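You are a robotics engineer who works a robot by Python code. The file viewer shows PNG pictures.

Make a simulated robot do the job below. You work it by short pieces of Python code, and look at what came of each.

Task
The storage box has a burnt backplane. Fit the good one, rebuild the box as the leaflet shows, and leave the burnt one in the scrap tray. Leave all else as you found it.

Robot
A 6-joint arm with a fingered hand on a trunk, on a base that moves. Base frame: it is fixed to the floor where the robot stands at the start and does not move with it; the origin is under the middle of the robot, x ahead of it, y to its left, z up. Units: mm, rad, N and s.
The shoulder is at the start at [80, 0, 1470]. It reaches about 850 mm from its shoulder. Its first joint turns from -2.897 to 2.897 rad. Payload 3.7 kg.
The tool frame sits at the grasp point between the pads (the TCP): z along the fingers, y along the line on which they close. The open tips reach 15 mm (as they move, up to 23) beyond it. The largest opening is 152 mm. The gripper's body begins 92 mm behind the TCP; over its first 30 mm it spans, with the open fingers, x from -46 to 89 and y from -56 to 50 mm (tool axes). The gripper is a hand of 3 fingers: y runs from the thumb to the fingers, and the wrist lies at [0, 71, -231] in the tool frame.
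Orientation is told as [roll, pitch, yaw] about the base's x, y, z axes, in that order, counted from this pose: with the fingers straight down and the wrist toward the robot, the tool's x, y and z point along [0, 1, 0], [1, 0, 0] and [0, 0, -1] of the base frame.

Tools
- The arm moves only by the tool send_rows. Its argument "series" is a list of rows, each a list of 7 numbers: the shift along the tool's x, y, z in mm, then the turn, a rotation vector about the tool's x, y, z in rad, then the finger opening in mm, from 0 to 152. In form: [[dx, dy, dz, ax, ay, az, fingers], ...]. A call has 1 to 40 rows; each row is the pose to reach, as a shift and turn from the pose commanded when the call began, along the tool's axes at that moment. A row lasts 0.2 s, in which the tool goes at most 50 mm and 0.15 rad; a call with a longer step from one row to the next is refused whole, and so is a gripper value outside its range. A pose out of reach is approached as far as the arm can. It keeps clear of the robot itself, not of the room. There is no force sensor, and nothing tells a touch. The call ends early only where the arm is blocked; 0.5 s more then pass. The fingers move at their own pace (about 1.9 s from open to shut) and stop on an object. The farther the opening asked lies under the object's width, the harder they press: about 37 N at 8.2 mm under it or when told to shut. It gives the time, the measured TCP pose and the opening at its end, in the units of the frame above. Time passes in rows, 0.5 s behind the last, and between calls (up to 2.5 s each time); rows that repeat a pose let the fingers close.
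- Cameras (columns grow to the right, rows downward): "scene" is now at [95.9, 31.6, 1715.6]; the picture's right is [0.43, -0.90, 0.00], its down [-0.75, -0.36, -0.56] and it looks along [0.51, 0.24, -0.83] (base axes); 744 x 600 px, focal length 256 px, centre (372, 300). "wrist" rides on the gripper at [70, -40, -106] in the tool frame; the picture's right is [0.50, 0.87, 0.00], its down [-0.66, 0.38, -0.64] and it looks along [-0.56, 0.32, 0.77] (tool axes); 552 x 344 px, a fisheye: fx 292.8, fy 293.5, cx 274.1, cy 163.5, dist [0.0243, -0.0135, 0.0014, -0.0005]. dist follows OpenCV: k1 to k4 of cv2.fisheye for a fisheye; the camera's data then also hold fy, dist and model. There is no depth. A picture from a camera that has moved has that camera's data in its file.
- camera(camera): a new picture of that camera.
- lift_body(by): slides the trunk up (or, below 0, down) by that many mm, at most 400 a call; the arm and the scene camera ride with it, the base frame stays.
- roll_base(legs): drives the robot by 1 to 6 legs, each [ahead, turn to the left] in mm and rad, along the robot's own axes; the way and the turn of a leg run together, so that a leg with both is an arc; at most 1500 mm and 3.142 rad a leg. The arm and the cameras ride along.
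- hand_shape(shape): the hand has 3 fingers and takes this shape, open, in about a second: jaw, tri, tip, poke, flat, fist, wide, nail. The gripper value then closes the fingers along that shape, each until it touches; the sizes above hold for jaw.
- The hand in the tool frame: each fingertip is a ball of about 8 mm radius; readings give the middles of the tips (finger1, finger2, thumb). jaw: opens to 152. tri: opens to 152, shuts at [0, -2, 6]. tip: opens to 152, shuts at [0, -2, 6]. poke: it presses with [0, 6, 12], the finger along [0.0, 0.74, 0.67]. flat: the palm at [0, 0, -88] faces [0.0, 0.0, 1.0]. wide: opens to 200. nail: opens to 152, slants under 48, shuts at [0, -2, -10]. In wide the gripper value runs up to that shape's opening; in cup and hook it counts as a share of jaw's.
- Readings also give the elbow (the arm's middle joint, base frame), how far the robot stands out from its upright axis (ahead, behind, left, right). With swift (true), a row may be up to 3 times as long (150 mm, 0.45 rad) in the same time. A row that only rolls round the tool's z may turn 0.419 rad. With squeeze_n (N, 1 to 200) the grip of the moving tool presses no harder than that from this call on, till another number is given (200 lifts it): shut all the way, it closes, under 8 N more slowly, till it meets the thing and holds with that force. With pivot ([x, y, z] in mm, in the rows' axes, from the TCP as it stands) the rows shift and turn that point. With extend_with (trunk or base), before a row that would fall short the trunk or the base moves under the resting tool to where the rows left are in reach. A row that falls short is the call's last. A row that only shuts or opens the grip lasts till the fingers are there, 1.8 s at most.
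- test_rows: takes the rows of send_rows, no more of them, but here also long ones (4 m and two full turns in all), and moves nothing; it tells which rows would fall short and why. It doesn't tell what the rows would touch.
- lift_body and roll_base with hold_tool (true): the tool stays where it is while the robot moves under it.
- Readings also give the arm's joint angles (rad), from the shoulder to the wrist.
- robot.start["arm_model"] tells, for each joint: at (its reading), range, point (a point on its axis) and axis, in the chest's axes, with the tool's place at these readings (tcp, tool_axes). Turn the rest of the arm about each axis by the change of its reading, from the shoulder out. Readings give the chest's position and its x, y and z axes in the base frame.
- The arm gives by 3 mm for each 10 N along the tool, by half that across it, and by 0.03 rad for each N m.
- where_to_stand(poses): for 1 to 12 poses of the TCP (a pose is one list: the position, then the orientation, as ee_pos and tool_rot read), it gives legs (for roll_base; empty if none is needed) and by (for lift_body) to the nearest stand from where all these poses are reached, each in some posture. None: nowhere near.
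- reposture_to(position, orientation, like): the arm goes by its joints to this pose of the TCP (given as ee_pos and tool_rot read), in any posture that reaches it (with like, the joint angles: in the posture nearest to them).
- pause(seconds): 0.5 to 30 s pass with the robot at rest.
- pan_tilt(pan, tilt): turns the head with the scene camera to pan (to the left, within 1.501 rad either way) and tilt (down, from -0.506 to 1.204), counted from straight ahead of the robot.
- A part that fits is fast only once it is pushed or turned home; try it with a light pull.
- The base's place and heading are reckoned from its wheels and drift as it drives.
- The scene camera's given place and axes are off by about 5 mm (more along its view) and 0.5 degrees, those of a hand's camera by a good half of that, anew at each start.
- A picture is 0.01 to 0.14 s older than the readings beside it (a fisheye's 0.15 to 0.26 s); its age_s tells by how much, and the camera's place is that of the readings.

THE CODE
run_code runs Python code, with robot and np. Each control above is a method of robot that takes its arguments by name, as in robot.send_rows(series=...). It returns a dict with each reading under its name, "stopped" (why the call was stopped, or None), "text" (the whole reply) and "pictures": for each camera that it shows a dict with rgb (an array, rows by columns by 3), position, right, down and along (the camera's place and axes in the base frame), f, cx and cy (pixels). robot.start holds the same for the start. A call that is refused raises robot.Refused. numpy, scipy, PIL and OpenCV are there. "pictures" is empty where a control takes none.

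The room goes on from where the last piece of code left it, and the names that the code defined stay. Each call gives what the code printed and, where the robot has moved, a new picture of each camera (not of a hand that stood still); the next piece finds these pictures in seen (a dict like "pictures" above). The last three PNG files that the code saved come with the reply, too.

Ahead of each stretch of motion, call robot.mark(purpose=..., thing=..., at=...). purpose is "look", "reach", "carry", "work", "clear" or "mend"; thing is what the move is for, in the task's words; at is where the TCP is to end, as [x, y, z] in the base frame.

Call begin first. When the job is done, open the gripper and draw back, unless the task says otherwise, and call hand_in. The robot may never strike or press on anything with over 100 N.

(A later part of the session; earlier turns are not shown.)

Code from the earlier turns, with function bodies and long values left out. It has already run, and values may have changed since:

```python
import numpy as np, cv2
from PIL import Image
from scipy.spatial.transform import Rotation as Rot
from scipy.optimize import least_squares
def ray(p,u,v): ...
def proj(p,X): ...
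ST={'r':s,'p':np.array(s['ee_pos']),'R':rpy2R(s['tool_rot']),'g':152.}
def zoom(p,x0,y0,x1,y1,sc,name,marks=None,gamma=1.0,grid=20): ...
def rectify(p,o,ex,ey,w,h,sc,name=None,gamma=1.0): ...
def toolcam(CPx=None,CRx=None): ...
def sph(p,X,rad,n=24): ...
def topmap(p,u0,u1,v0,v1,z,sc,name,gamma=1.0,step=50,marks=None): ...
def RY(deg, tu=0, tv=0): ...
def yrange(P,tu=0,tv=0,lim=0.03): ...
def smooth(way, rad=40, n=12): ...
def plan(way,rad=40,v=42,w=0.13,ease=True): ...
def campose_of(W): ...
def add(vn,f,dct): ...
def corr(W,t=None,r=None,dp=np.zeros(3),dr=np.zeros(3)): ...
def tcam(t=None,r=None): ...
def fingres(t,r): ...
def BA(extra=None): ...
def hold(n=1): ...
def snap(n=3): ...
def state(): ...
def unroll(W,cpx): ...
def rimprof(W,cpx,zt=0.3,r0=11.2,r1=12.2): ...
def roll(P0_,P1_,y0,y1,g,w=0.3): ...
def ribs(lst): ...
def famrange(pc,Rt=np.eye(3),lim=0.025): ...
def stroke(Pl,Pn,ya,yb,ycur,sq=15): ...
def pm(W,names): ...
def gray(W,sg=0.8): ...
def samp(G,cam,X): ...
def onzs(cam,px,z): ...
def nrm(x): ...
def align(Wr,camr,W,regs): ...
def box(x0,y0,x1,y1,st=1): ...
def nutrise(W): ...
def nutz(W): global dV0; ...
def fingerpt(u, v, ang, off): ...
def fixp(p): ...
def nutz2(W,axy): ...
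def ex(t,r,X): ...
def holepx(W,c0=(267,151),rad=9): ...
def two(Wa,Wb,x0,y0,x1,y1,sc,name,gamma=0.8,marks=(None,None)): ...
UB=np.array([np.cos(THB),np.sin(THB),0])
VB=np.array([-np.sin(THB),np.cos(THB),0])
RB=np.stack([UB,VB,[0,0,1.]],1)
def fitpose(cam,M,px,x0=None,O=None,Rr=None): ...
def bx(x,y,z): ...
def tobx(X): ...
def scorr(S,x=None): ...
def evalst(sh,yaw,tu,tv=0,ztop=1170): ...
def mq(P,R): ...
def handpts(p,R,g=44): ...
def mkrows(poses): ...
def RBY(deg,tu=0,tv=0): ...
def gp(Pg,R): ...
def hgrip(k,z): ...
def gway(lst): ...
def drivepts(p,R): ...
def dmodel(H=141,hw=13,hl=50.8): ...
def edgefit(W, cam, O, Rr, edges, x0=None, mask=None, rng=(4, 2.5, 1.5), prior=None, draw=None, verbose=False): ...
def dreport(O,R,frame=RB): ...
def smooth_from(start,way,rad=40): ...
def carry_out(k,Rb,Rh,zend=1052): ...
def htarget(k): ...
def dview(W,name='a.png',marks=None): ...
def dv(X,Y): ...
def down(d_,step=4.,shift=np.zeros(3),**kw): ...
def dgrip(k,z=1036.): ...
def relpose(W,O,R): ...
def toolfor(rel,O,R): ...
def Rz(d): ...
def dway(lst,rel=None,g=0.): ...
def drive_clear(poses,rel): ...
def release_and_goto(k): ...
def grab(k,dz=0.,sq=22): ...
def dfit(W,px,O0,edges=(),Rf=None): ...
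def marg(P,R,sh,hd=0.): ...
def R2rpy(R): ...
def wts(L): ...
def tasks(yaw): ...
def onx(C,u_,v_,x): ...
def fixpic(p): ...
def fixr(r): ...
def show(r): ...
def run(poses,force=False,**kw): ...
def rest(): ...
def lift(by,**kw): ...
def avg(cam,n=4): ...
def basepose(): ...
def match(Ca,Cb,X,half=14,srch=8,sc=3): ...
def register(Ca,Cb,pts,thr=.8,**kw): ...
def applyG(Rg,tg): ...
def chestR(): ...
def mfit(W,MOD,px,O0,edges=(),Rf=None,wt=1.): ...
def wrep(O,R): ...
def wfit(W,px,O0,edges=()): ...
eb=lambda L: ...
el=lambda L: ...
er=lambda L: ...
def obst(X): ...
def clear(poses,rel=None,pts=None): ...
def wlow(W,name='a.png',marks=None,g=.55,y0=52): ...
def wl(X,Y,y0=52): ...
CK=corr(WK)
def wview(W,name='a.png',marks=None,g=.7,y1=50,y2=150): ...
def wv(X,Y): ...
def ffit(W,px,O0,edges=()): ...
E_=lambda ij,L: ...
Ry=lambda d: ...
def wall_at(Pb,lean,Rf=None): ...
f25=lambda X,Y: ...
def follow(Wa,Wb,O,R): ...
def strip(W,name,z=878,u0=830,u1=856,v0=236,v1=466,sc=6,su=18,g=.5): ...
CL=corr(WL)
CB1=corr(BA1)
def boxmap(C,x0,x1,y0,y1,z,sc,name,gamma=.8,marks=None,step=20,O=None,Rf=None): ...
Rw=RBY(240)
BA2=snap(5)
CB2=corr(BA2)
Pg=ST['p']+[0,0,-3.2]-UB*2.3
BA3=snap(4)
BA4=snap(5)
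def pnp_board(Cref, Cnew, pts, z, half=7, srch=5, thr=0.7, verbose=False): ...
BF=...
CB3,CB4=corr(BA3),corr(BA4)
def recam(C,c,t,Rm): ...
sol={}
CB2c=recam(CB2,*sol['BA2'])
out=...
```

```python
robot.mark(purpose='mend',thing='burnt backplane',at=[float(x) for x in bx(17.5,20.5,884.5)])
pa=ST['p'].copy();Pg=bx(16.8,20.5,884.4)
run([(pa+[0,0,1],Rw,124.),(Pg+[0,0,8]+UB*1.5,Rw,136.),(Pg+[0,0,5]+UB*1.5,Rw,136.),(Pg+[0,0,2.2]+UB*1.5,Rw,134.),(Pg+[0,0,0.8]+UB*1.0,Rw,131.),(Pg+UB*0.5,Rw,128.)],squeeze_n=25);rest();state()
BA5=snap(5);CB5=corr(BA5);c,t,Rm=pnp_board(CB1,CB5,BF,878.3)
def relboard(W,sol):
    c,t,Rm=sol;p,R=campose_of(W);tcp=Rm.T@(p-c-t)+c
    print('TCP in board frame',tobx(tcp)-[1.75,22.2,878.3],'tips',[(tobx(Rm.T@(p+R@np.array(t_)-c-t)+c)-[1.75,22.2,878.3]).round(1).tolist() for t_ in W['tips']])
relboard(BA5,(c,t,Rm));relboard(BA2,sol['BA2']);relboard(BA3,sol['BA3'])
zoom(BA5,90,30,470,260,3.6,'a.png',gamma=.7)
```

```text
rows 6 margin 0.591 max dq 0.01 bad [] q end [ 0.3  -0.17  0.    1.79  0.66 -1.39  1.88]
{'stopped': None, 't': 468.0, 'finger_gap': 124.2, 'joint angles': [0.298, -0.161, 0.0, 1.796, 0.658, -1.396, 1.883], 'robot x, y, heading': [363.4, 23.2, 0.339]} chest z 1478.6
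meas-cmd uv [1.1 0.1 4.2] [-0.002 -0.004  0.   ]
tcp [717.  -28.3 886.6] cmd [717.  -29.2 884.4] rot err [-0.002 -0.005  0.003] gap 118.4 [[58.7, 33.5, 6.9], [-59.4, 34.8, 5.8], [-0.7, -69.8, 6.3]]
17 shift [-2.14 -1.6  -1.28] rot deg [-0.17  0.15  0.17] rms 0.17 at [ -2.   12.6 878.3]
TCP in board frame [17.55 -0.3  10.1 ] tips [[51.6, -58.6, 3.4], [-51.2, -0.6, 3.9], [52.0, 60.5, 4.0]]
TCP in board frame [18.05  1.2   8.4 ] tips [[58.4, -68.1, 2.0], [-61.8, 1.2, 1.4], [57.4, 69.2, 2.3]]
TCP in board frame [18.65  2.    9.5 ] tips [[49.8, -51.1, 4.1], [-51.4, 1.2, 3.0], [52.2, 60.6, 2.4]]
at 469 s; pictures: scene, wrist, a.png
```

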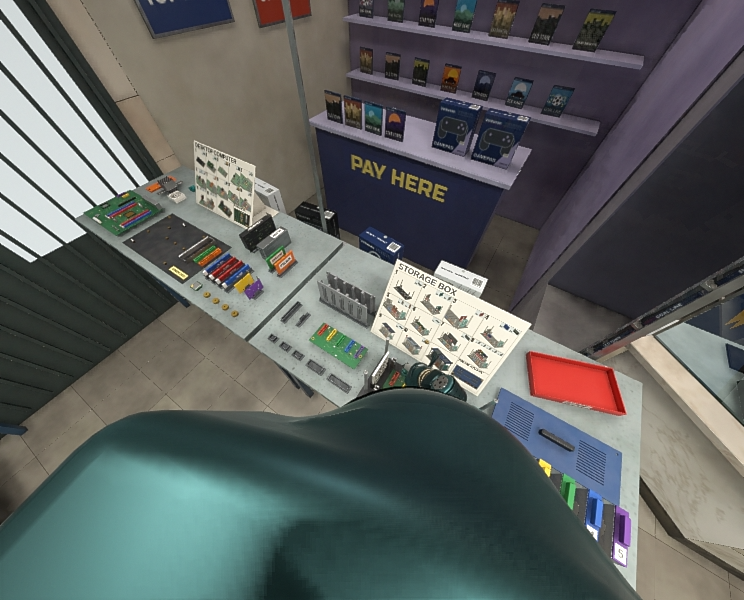

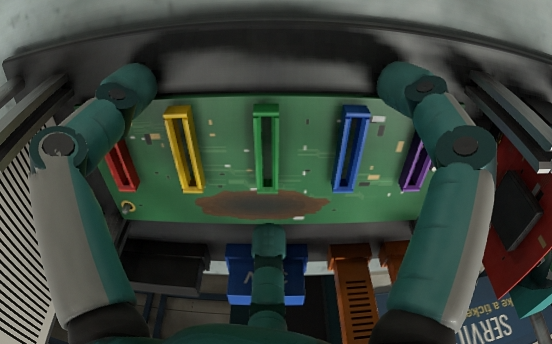

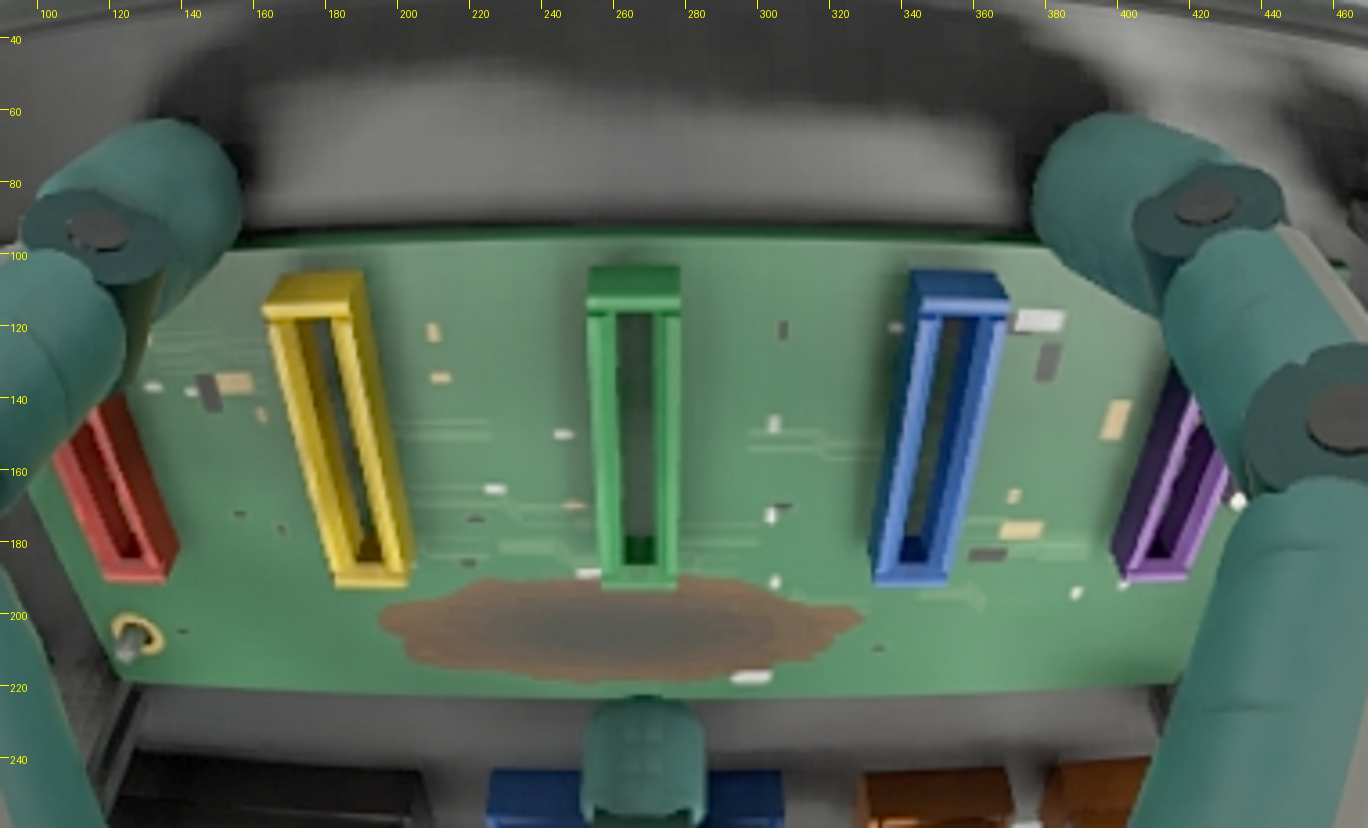

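```python
pa=ST['p'].copy()
robot.mark(purpose='mend',thing='burnt backplane',at=[float(x) for x in bx(-1,20.5,905)])
run([(pa+[0,0,1],Rw,140.),(pa+[0,0,2.5],Rw,144.),(pa+[0,0,10],Rw,146.),(pa+[0,0,24],Rw,150.),(pa+[0,0,32],Rw,152.)],squeeze_n=10)
r=fixr(robot.hand_shape(shape='nail'));ST['r']=r;ST['g']=152.;print(r['text'])
pa=ST['p'].copy();Pn=bx(-1,20.5,912)
run([(pa+(Pn-pa)*f,Rw,g_) for f,g_ in ((0,130.),(.1,110.),(.25,90.),(.45,70.),(.7,50.),(.9,36.),(1,30.),(1,30.))]);rest();state()
BA6=snap(5);CB6=corr(BA6);Image.fromarray((255*(BA6['rgb']/255.)**.7).astype(np.uint8)).resize((1380,860),Image.BICUBIC).save('a.png')
```

```text
rows 5 margin 0.519 max dq 0.05 bad [] q end [ 0.3  -0.17  0.    1.91  0.65 -1.49  1.95]
{'stopped': None, 't': 470.0, 'finger_gap': 151.6, 'joint angles': [0.3, -0.168, 0.0, 1.908, 0.658, -1.485, 1.948], 'robot x, y, heading': [363.4, 23.2, 0.339]} chest z 1479.0
meas-cmd uv [-0.3  1.2 -0.7] [ 0.007 -0.     0.002]
t: 470.9
ee_pos: [703.8, 128.0, 915.5]
tool_rot: [-0.002, 0.007, -1.881]
finger_gap: 152.2
shape: nail
fingertips: [[73.0, 42.3, 6.2], [-73.2, 41.2, 5.7], [0.6, -85.0, 6.2]]
joint angles: [0.3, -0.166, 0.0, 1.906, 0.658, -1.484, 1.946]
elbow: [420.0, 50.8, 1138.4]
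trunk travel left (down, up): [-839.0, 1.0]
robot x, y, heading: [363.4, 23.2, 0.341]
stands out: [463.0, 268.0, 304.0, 304.0]
chest position: [366.6, 24.4, 1479.0]
chest axes: [[0.9435, 0.3314, 0.0], [-0.3314, 0.9435, 0.0], [0.0, 0.0, 1.0]]
head pan, tilt: [0.449, 0.976]
rows 8 margin 0.521 max dq 0.01 bad [] q end [ 0.32 -0.22  0.    1.94  0.66 -1.48  1.92]
{'stopped': None, 't': 473.8, 'finger_gap': 43.1, 'joint angles': [0.316, -0.22, 0.0, 1.937, 0.661, -1.477, 1.922], 'robot x, y, heading': [363.4, 23.2, 0.341]} chest z 1479.0
meas-cmd uv [ 0.5  1.  -2.2] [ 0.007 -0.     0.002]
tcp [699.1 -28.1 909.8] cmd [698.7 -29.1 912. ] rot err [ 0.007 -0.     0.002] gap 30.4 [[20.2, 11.5, -10.5], [-19.8, 10.6, -10.8], [0.3, -24.0, -9.5]]
at 474 s; pictures: scene, wrist, a.png
```

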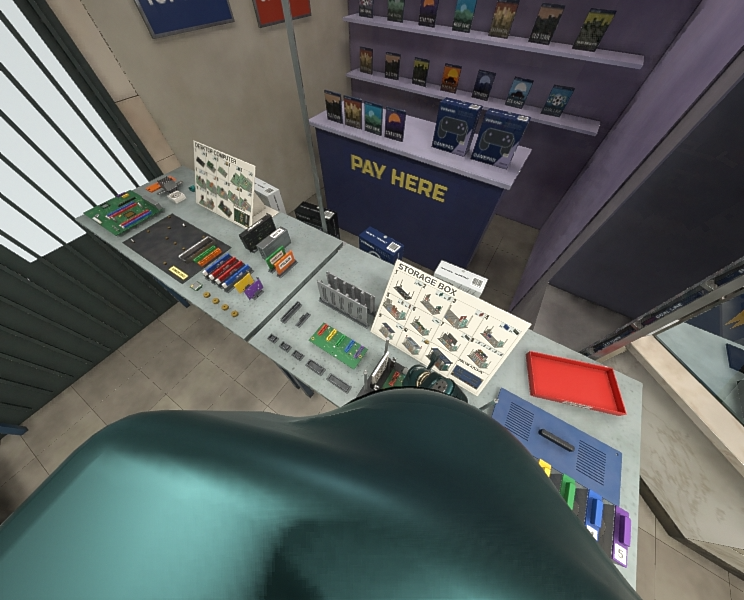

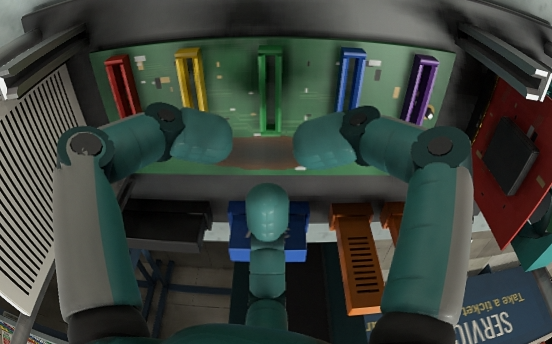

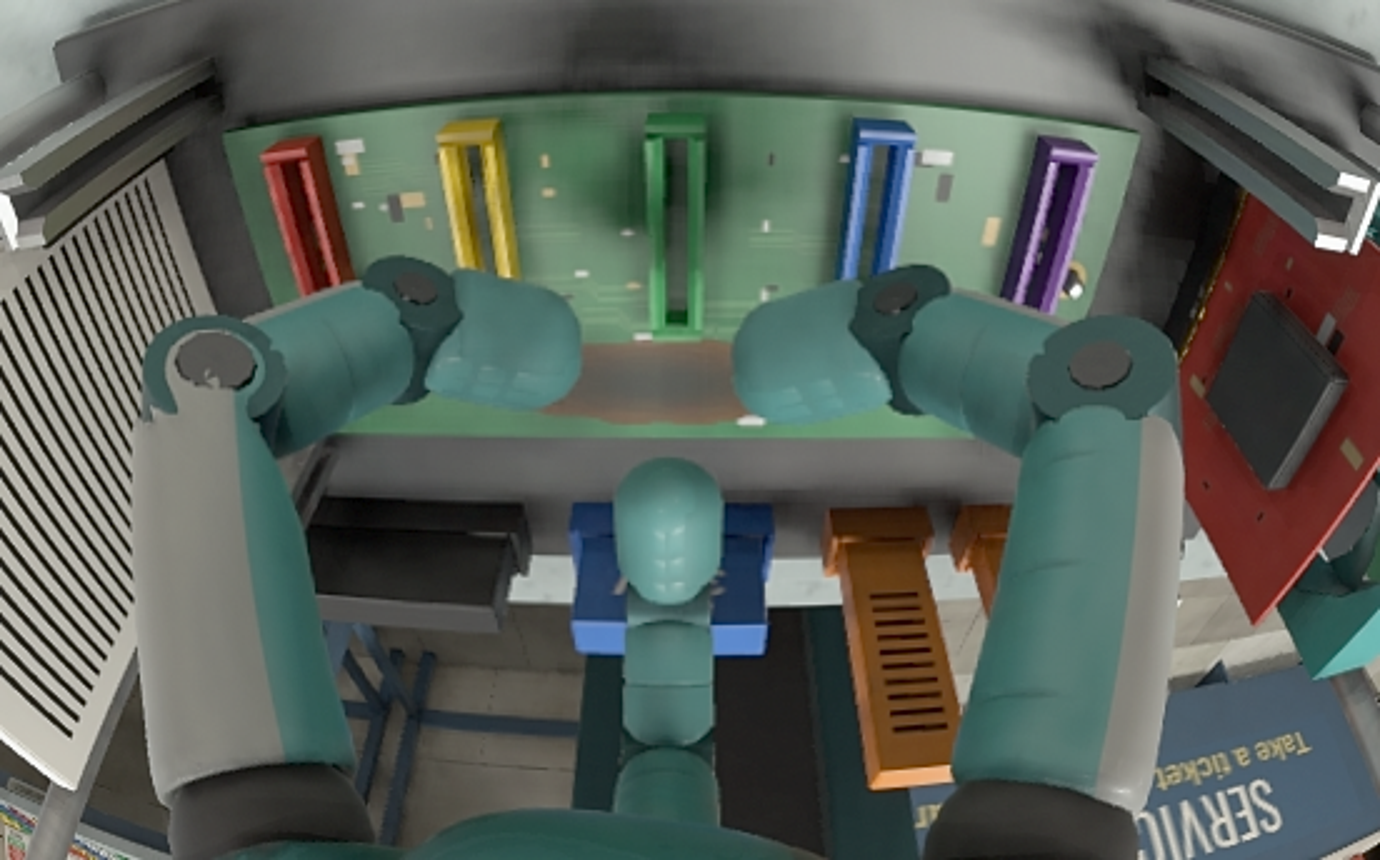

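```python
def joint_in_tool(W,px,ang,off):
    C=corr(W);p,R=campose_of(W);o=R.T@(C['position']-p);d=R.T@ray(C,*px)
    e=np.array([np.cos(np.radians(ang)),np.sin(np.radians(ang)),0]);n=np.array([-e[1],e[0],0]);n=n*np.sign(o@n)
    X=o+d*(off-o@n)/(d@n);return round(X@e,1),round(X[2],1)
for W_,q in ((BA6,((895,297),(1100,362),(415,288),(215,360))),(BA2,((1110,203),(1173,363),(230,207),(153,360)))):
    print([joint_in_tool(W_,f25(*q[0]),30,9),joint_in_tool(W_,f25(*q[1]),30,10),joint_in_tool(W_,f25(*q[2]),270,9),joint_in_tool(W_,f25(*q[3]),270,10)],W_['tips'])
BF2=[bx(x,y,878.3) for x,y in ((25,80),(28,48),(15,33),(6,43),(17,4),(32,3),(31,-32),(19,-46),(36,90),(34,48),(2,32),(36,-31))]
s6=pnp_board(CB1,CB6,BF2,878.3);relboard(BA6,s6)
CB6c=recam(CB6,*s6);_=boxmap(CB6c,-30,50,-30,75,886.8,12,'a.png',step=10)
```

```text
[(np.float64(44.7), np.float64(-14.6)), (np.float64(64.2), np.float64(-44.4)), (np.float64(48.0), np.float64(-14.3)), (np.float64(65.4), np.float64(-44.8))] [[20.2, 11.5, -10.5], [-19.8, 10.6, -10.8], [0.3, -24.0, -9.5]]
[(np.float64(80.6), np.float64(-14.8)), (np.float64(71.5), np.float64(-49.2)), (np.float64(80.1), np.float64(-14.5)), (np.float64(71.9), np.float64(-48.9))] [[69.6, 39.8, 6.3], [-69.1, 40.0, 6.8], [0.0, -78.6, 6.6]]
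10 shift [-1.37 -0.5  -0.42] rot deg [-0.54 -0.55  0.25] rms 0.24 at [ 23.4  23.6 878.3]
TCP in board frame [-1.75  0.8  34.2 ] tips [[10.0, -19.5, 44.3], [-24.2, 1.4, 45.2], [10.6, 21.2, 43.9]]
at 474 s; pictures: a.png
```

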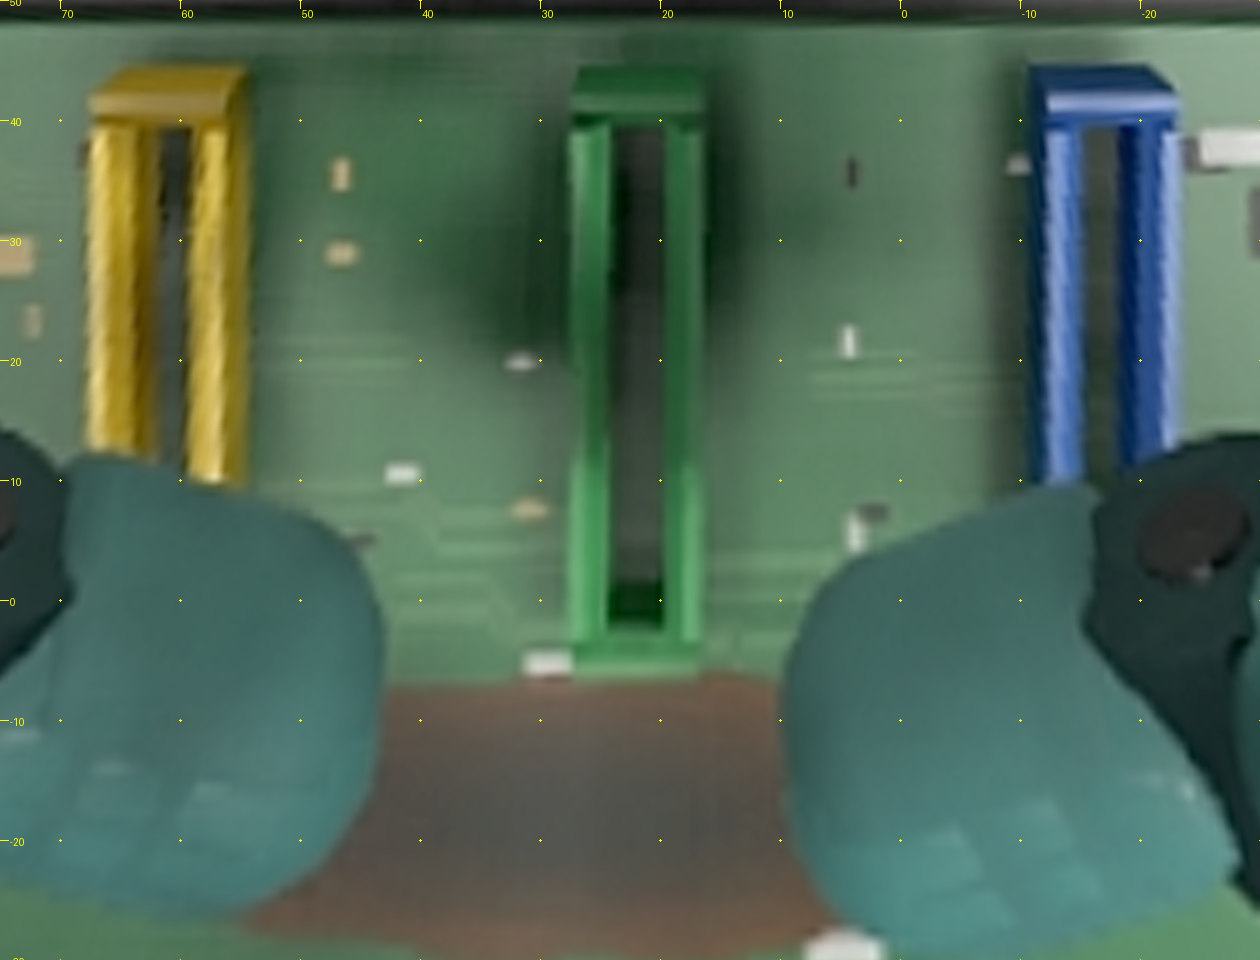

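```python
Pn=ST['p']+UB*3.5-VB*0.8
robot.mark(purpose='reach',thing='burnt backplane',at=[float(x) for x in np.r_[Pn[:2],881]])
run([(np.r_[Pn[:2],z],Rw,30.) for z in (908,900,892,887,884,882)]);rest();state()
BA7=snap(5);CB7=corr(BA7)
BF3=[bx(x,y,878.3) for x,y in ((28,48),(15,33),(17,4),(32,3),(34,48),(36,-31),(36,90),(25,80),(38,35),(38,8))]
s7=pnp_board(CB1,CB7,BF3,878.3);relboard(BA7,s7)
zoom(BA7,130,60,410,260,5,'a.png',gamma=.7)
```

```text
rows 6 margin 0.541 max dq 0.03 bad [] q end [ 0.32 -0.21  0.    1.82  0.67 -1.39  1.85]
{'stopped': None, 't': 476.0, 'finger_gap': 30.2, 'joint angles': [0.316, -0.204, 0.0, 1.812, 0.672, -1.391, 1.854], 'robot x, y, heading': [363.4, 23.2, 0.341]} chest z 1479.0
meas-cmd uv [-0.2  0.8  1. ] [ 0.007 -0.     0.004]
tcp [702.1 -29.2 883. ] cmd [702.1 -29.9 882. ] rot err [ 0.007 -0.     0.002] gap 30.2 [[20.2, 11.5, -10.5], [-19.8, 10.6, -10.8], [-0.5, -22.9, -10.7]]
3 shift [-1.64 -0.6   1.41] rot deg [-0.41 -2.26  0.1 ] rms 0.0 at [ 35.3  35.7 878.3]
TCP in board frame [1.85 0.3  5.2 ] tips [[14.0, -19.9, 15.0], [-20.2, 0.9, 16.9], [13.4, 20.2, 15.8]]
at 476 s; pictures: scene, wrist, a.png
```

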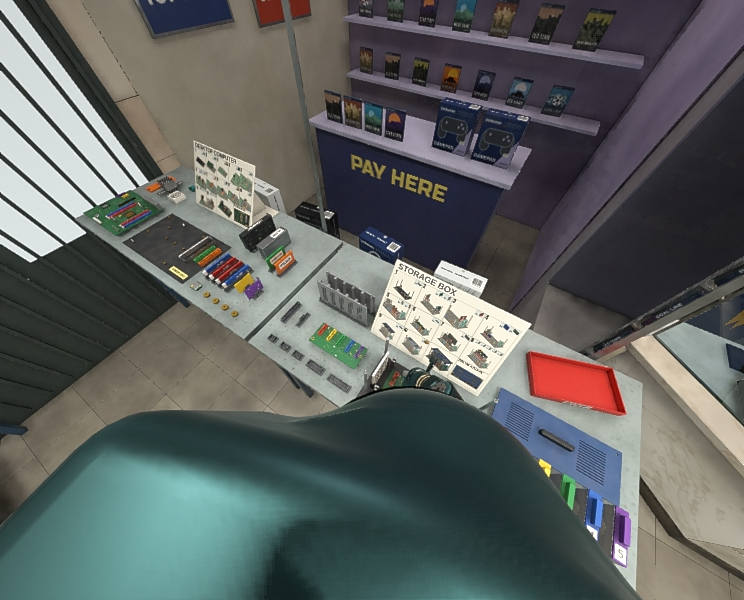

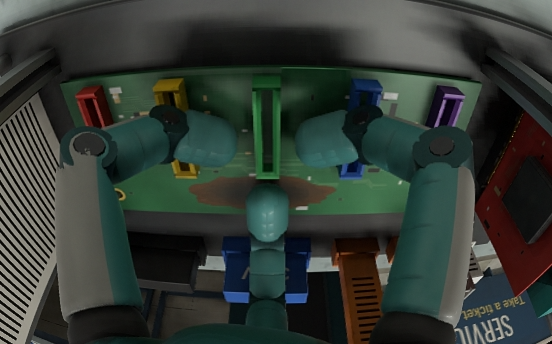

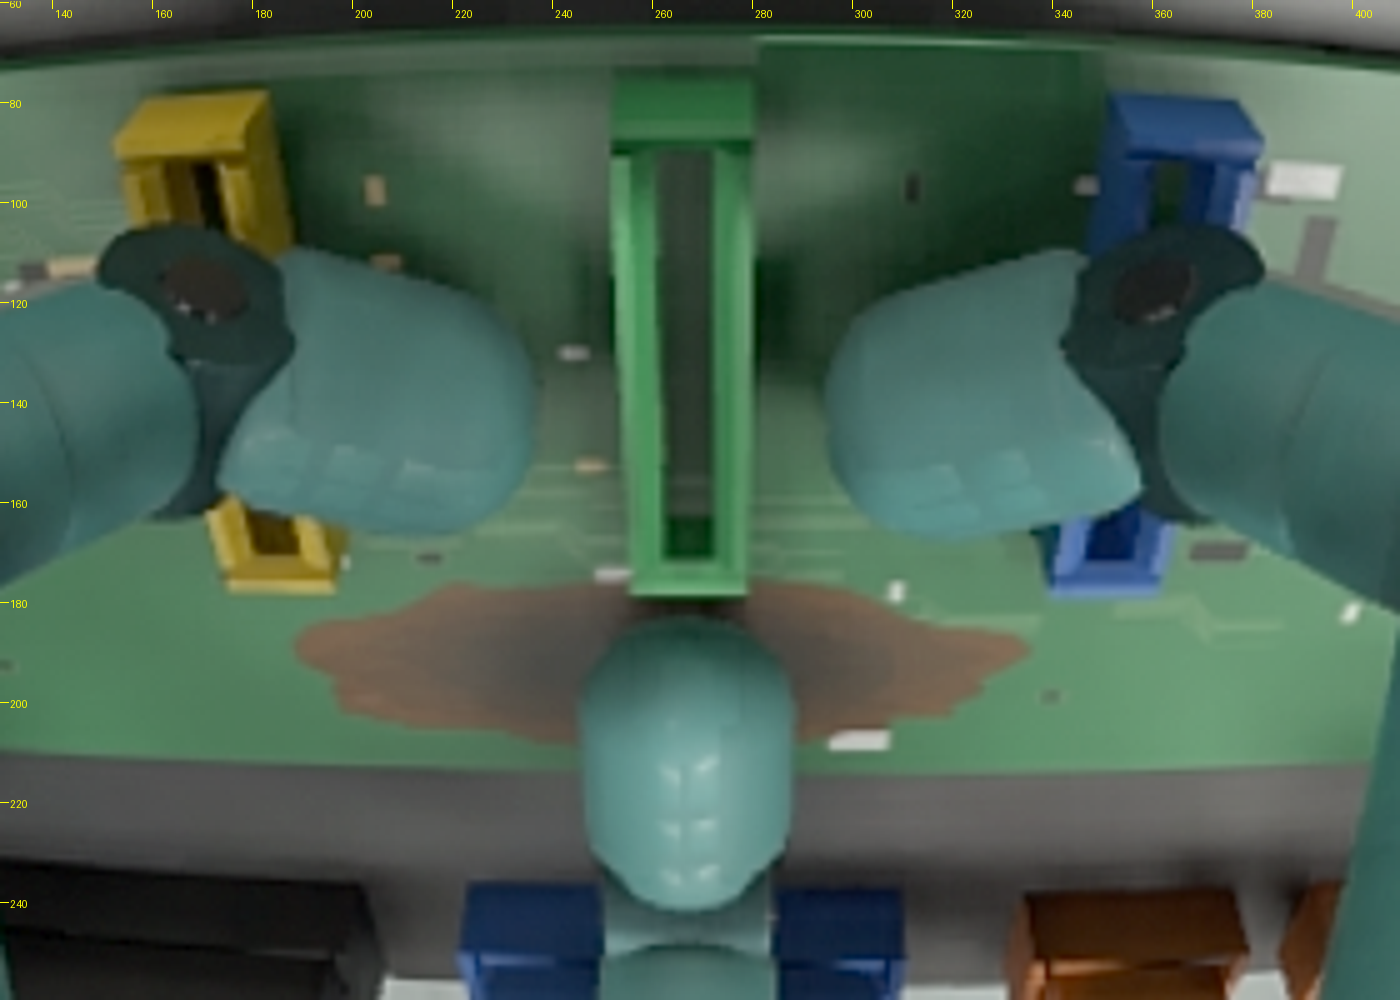

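```python
pa=ST['p']+[0,0,-1]
run([(pa,Rw,22.),(pa,Rw,0.),(pa,Rw,0.)],squeeze_n=20);rest();state()
BA8=snap(5);zoom(BA8,130,60,410,260,5,'a.png',gamma=.7)
```

```text
rows 3 margin 0.621 max dq 0.01 bad [] q end [ 0.32 -0.21  0.    1.81  0.67 -1.39  1.85]
{'stopped': None, 't': 478.3, 'finger_gap': 12.3, 'joint angles': [0.318, -0.201, 0.0, 1.813, 0.672, -1.391, 1.852], 'robot x, y, heading': [363.5, 23.2, 0.339]} chest z 1479.0
meas-cmd uv [2.6 0.9 2.1] [ 0.006 -0.002  0.001]
tcp [699.7 -27.7 879.9] cmd [702.1 -29.9 881. ] rot err [0.007 0.004 0.005] gap 8.0 [[0.5, -0.3, -15.1], [-10.9, 5.7, -13.5], [-0.4, -11.6, -11.5]]
at 479 s; pictures: scene, wrist, a.png
```

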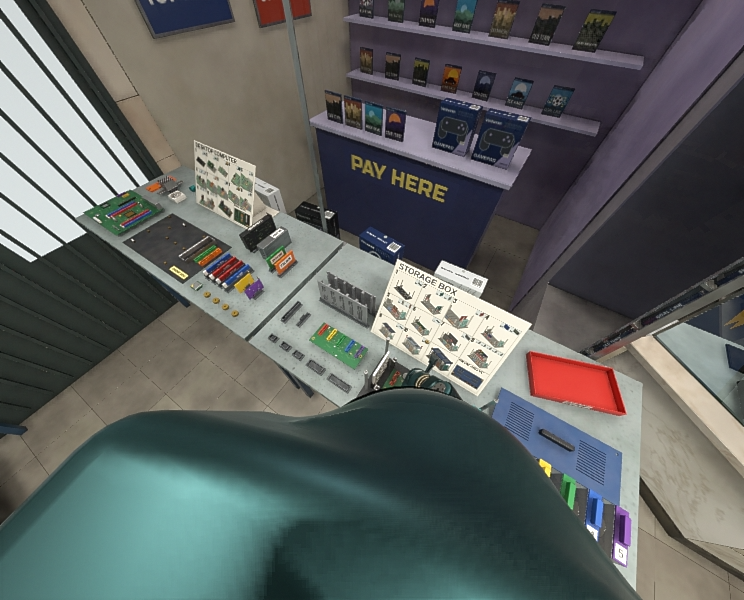

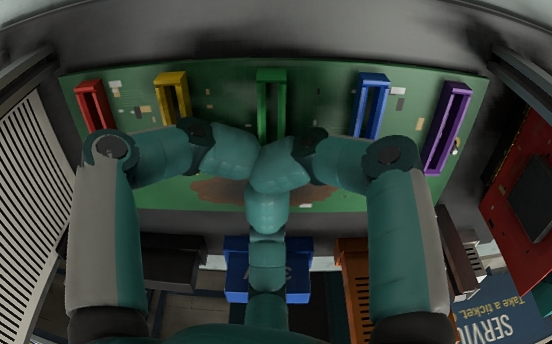

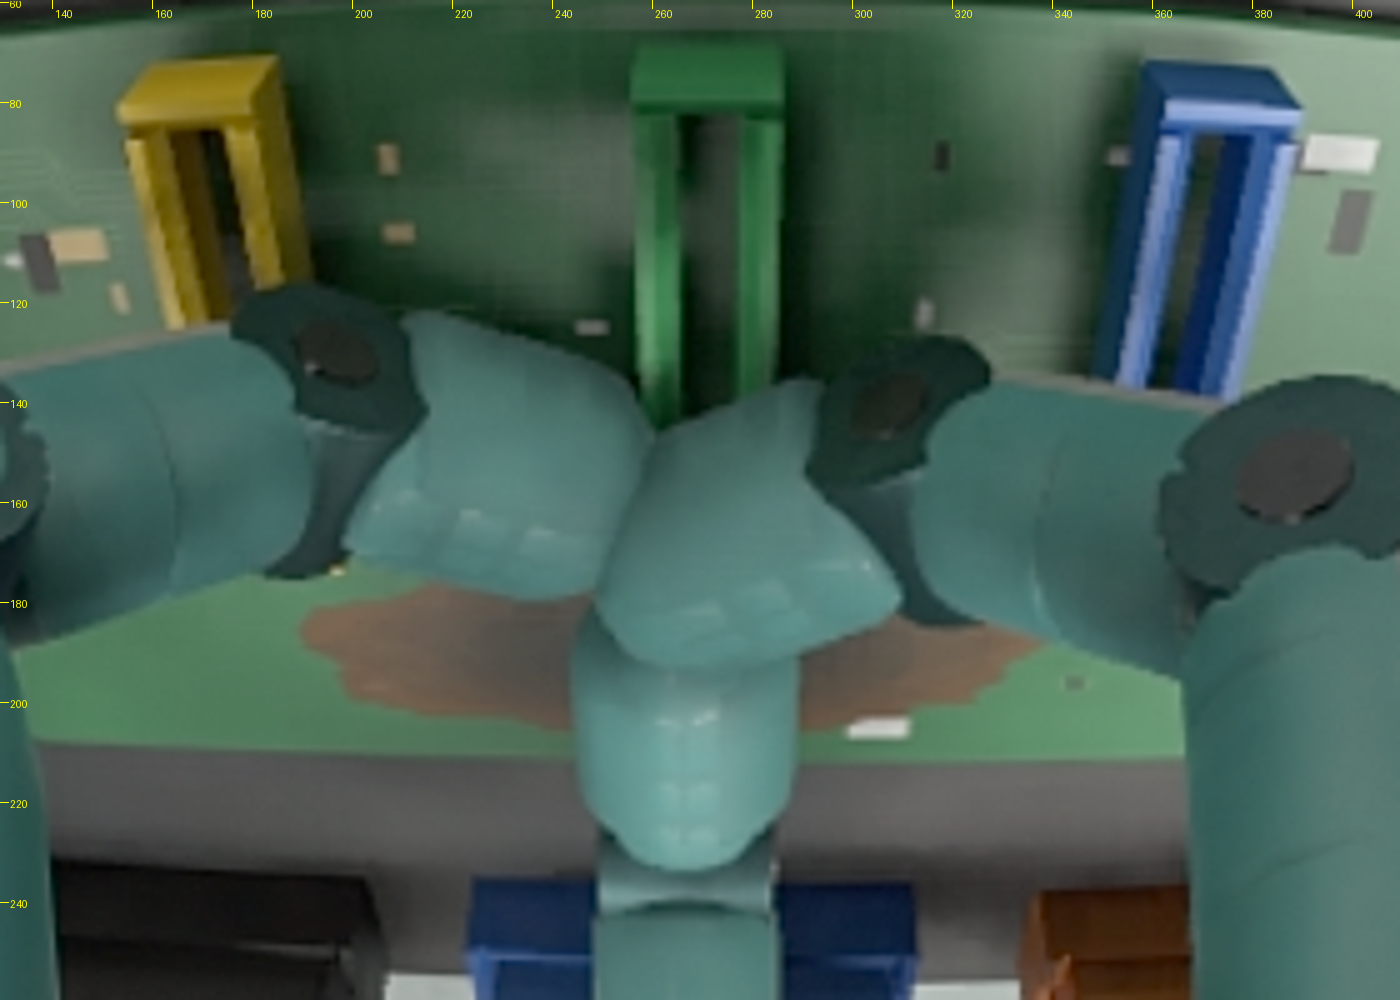

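```python
robot.mark(purpose='mend',thing='burnt backplane',at=[float(x) for x in bx(0.5,20,893)])
pa=ST['p'].copy();Ph=bx(15,20.3,920)
run([(pa+[0,0,3],Rw,12.),(pa+[0,0,10],Rw,28.),(pa+[0,0,24]+UB*4,Rw,44.),(Ph+[0,0,-4]-UB*2,Rw,60.),(Ph,Rw,76.)],squeeze_n=8)
r=fixr(robot.hand_shape(shape='jaw'));ST['r']=r;ST['g']=152.
Pn=bx(0.2,19.8,903)
run([(Ph+(Pn-Ph)*f,Rw,g_) for f,g_ in ((0,134.),(.05,116.),(.15,98.),(.3,80.),(.5,62.),(.7,46.),(.9,34.),(1,28.),(1,28.))],squeeze_n=30);rest();state()
BA9=snap(5);CB9=corr(BA9)
BF4=[bx(x,y,878.3) for x,y in ((28,48),(34,48),(32,3),(36,-31),(31,-32),(36,90),(25,80),(-36,4),(-29,-17),(-17,-50),(-23,60),(-22,-8),(19,-46),(17,4),(15,33))]
s9=pnp_board(CB1,CB9,BF4,878.3,thr=.8);relboard(BA9,s9)
zoom(BA9,130,50,410,250,5,'a.png',gamma=.7)
```

```text
rows 5 margin 0.505 max dq 0.04 bad [] q end [ 0.31 -0.17  0.    1.93  0.65 -1.5   1.95]
{'stopped': None, 't': 480.3, 'finger_gap': 57.5, 'joint angles': [0.307, -0.171, 0.0, 1.927, 0.658, -1.501, 1.951], 'robot x, y, heading': [363.5, 23.2, 0.341]} chest z 1478.5
meas-cmd uv [-0.1  0.3 -0.7] [0.005 0.    0.002]
rows 9 margin 0.507 max dq 0.01 bad [] q end [ 0.32 -0.22  0.    1.91  0.66 -1.45  1.9 ]
{'stopped': None, 't': 484.6, 'finger_gap': 31.5, 'joint angles': [0.319, -0.216, 0.0, 1.897, 0.665, -1.45, 1.897], 'robot x, y, heading': [363.4, 23.2, 0.341]} chest z 1478.5
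meas-cmd uv [ 0.1  2.4 -1.8] [0.005 0.    0.002]
tcp [700.  -27.4 901.3] cmd [699.8 -29.8 903. ] rot err [0.005 0.    0.002] gap 25.2 [[13.3, 8.1, 4.0], [-13.2, 8.9, 3.8], [-0.3, -18.5, 5.0]]
8 shift [ 0.73 -1.8  -0.45] rot deg [-0.47 -0.1   0.21] rms 0.24 at [ 19.2  18.2 878.3]
TCP in board frame [-2.15  0.1  24.7 ] tips [[5.2, -13.5, 20.5], [-18.0, -0.9, 20.9], [6.8, 16.3, 19.9]]
at 485 s; pictures: scene, wrist, a.png
```

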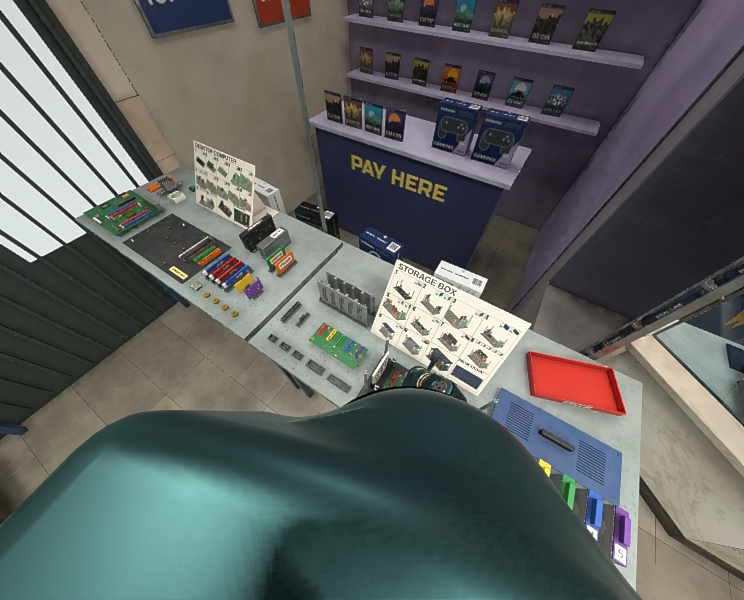

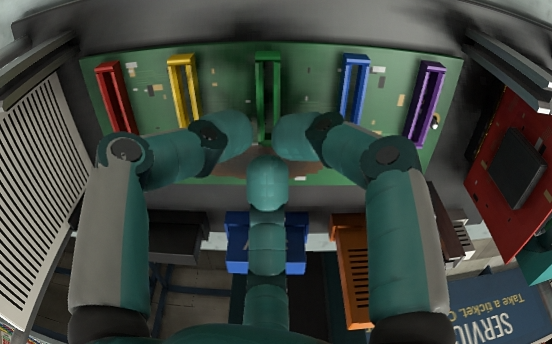

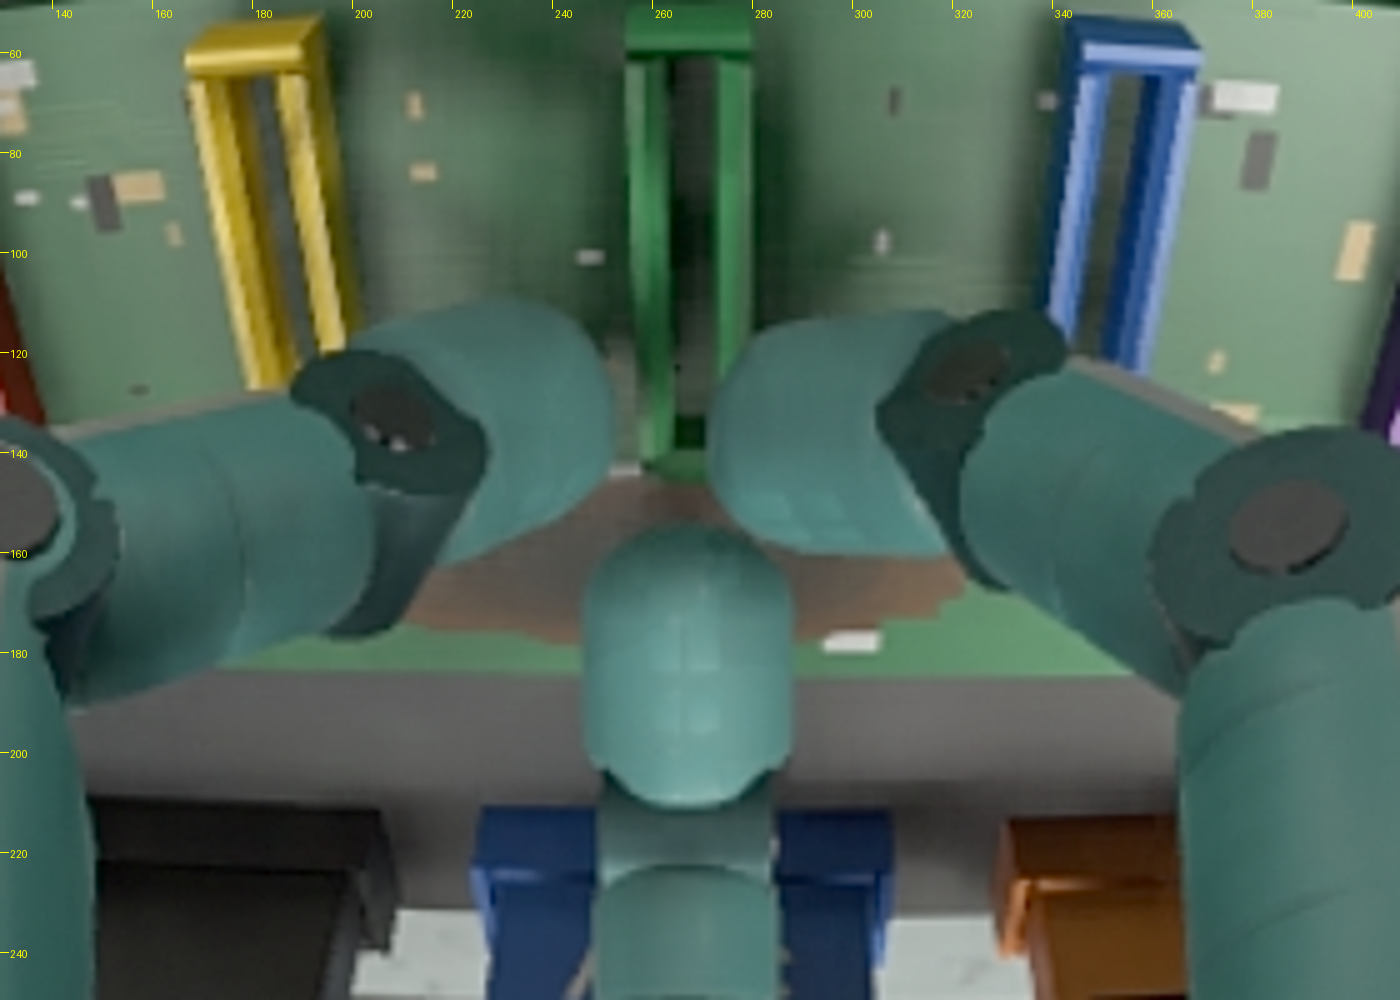

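```python
pa=ST['p']+UB*1.7
run([(pa,Rw,32.),(pa,Rw,32.),(pa+[0,0,-3],Rw,32.),(pa+[0,0,-6.5],Rw,32.),(pa+[0,0,-9],Rw,32.),(pa+[0,0,-10.5],Rw,32.)],squeeze_n=30);rest();state()
BA10=snap(5);CB10=corr(BA10)
s10=pnp_board(CB9,CB10,[X+s9[1] for X in BF4],878.3,thr=.8)
s10=pnp_board(CB1,CB10,BF4,878.3,thr=.75);relboard(BA10,s10)
zoom(BA10,130,50,410,250,5,'a.png',gamma=.7)
```

```text
rows 6 margin 0.554 max dq 0.01 bad [] q end [ 0.32 -0.21  0.    1.86  0.66 -1.42  1.88]
{'stopped': None, 't': 486.5, 'finger_gap': 33.0, 'joint angles': [0.316, -0.208, 0.0, 1.861, 0.667, -1.424, 1.881], 'robot x, y, heading': [363.4, 23.2, 0.341]} chest z 1478.8
meas-cmd uv [ 0.1  1.7 -0.1] [ 0.005 -0.001  0.002]
tcp [701.7 -28.2 892.5] cmd [701.5 -29.8 892.5] rot err [ 0.005 -0.001  0.002] gap 32.9 [[20.4, 11.8, 6.6], [-21.0, 12.9, 5.9], [-0.7, -24.1, 6.3]]
6 shift [ 0.19 -0.24 -1.18] rot deg [ 0.37 -0.19 -0.17] rms 0.07 at [ 19.2   9.  877.9]
8 shift [ 0.75 -2.33 -1.93] rot deg [ 0.8   0.16 -0.38] rms 0.17 at [  7.5   5.  878.3]
TCP in board frame [ 0.25  1.   16.9 ] tips [[12.2, -19.3, 10.5], [-24.4, 0.1, 10.8], [11.6, 22.3, 10.5]]
at 487 s; pictures: scene, wrist, a.png
```

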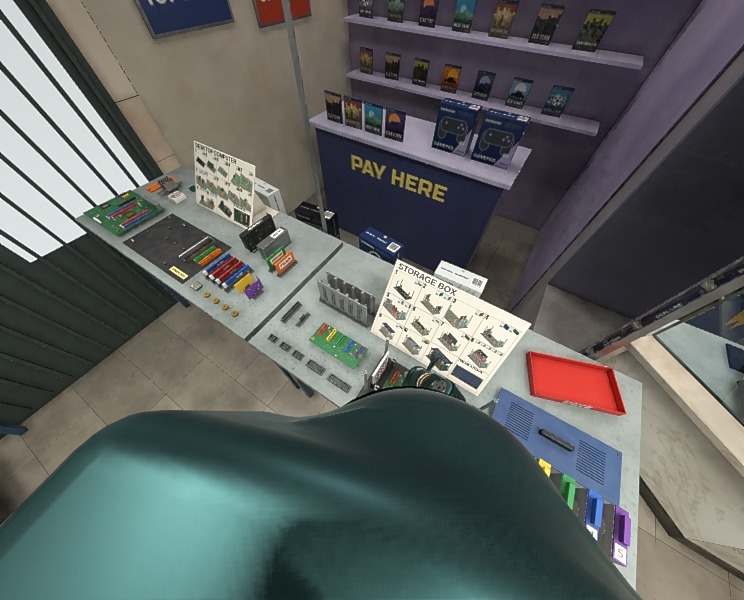

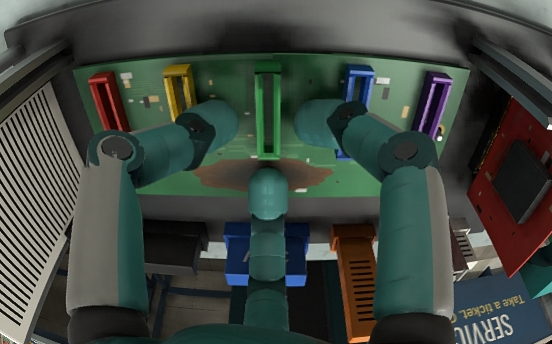

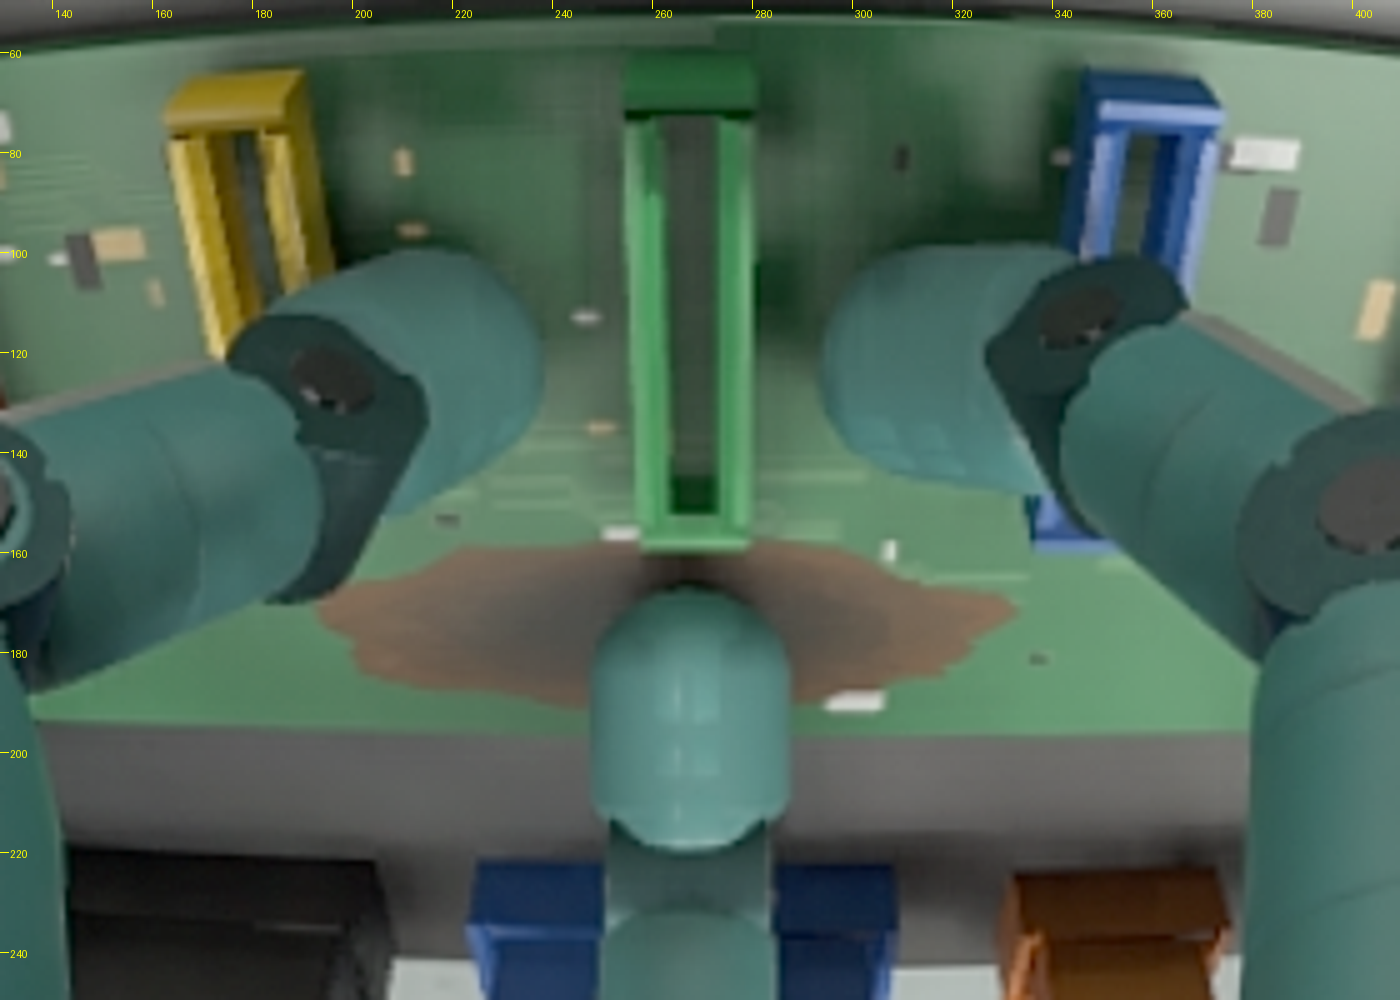

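```python
pa=ST['p']-UB*0.5-VB*0.8
run([(pa,Rw,20.),(pa+[0,0,-1.5],Rw,8.),(pa+[0,0,-3],Rw,0.),(pa+[0,0,-3],Rw,0.)],squeeze_n=28);rest();state()
BA11=snap(5);CB11=corr(BA11)
s11=pnp_board(CB1,CB11,BF4,878.3,thr=.75);relboard(BA11,s11)
zoom(BA11,130,50,410,250,5,'a.png',gamma=.7)
```

```text
rows 4 margin 0.587 max dq 0.01 bad [] q end [ 0.32 -0.21  0.    1.85  0.66 -1.41  1.87]
{'stopped': None, 't': 488.3, 'finger_gap': 18.8, 'joint angles': [0.325, -0.209, 0.0, 1.859, 0.672, -1.431, 1.874], 'robot x, y, heading': [363.3, 23.2, 0.341]} chest z 1479.9
meas-cmd uv [-2.7  0.8  3.7] [0.01  0.002 0.003]
tcp [698.3 -29.9 893.2] cmd [701.  -30.6 889.5] rot err [0.008 0.003 0.003] gap 18.9 [[9.7, 5.6, 2.9], [-6.5, 4.3, 1.9], [0.0, -9.4, 2.7]]
7 shift [ 0.32 -1.31  0.09] rot deg [-0.16 -0.04  0.08] rms 0.24 at [ 18.   14.  878.3]
TCP in board frame [-3.65 -0.4  16.6 ] tips [[2.0, -10.0, 13.5], [-11.4, -0.8, 14.7], [1.0, 7.8, 14.0]]
at 489 s; pictures: scene, wrist, a.png
```

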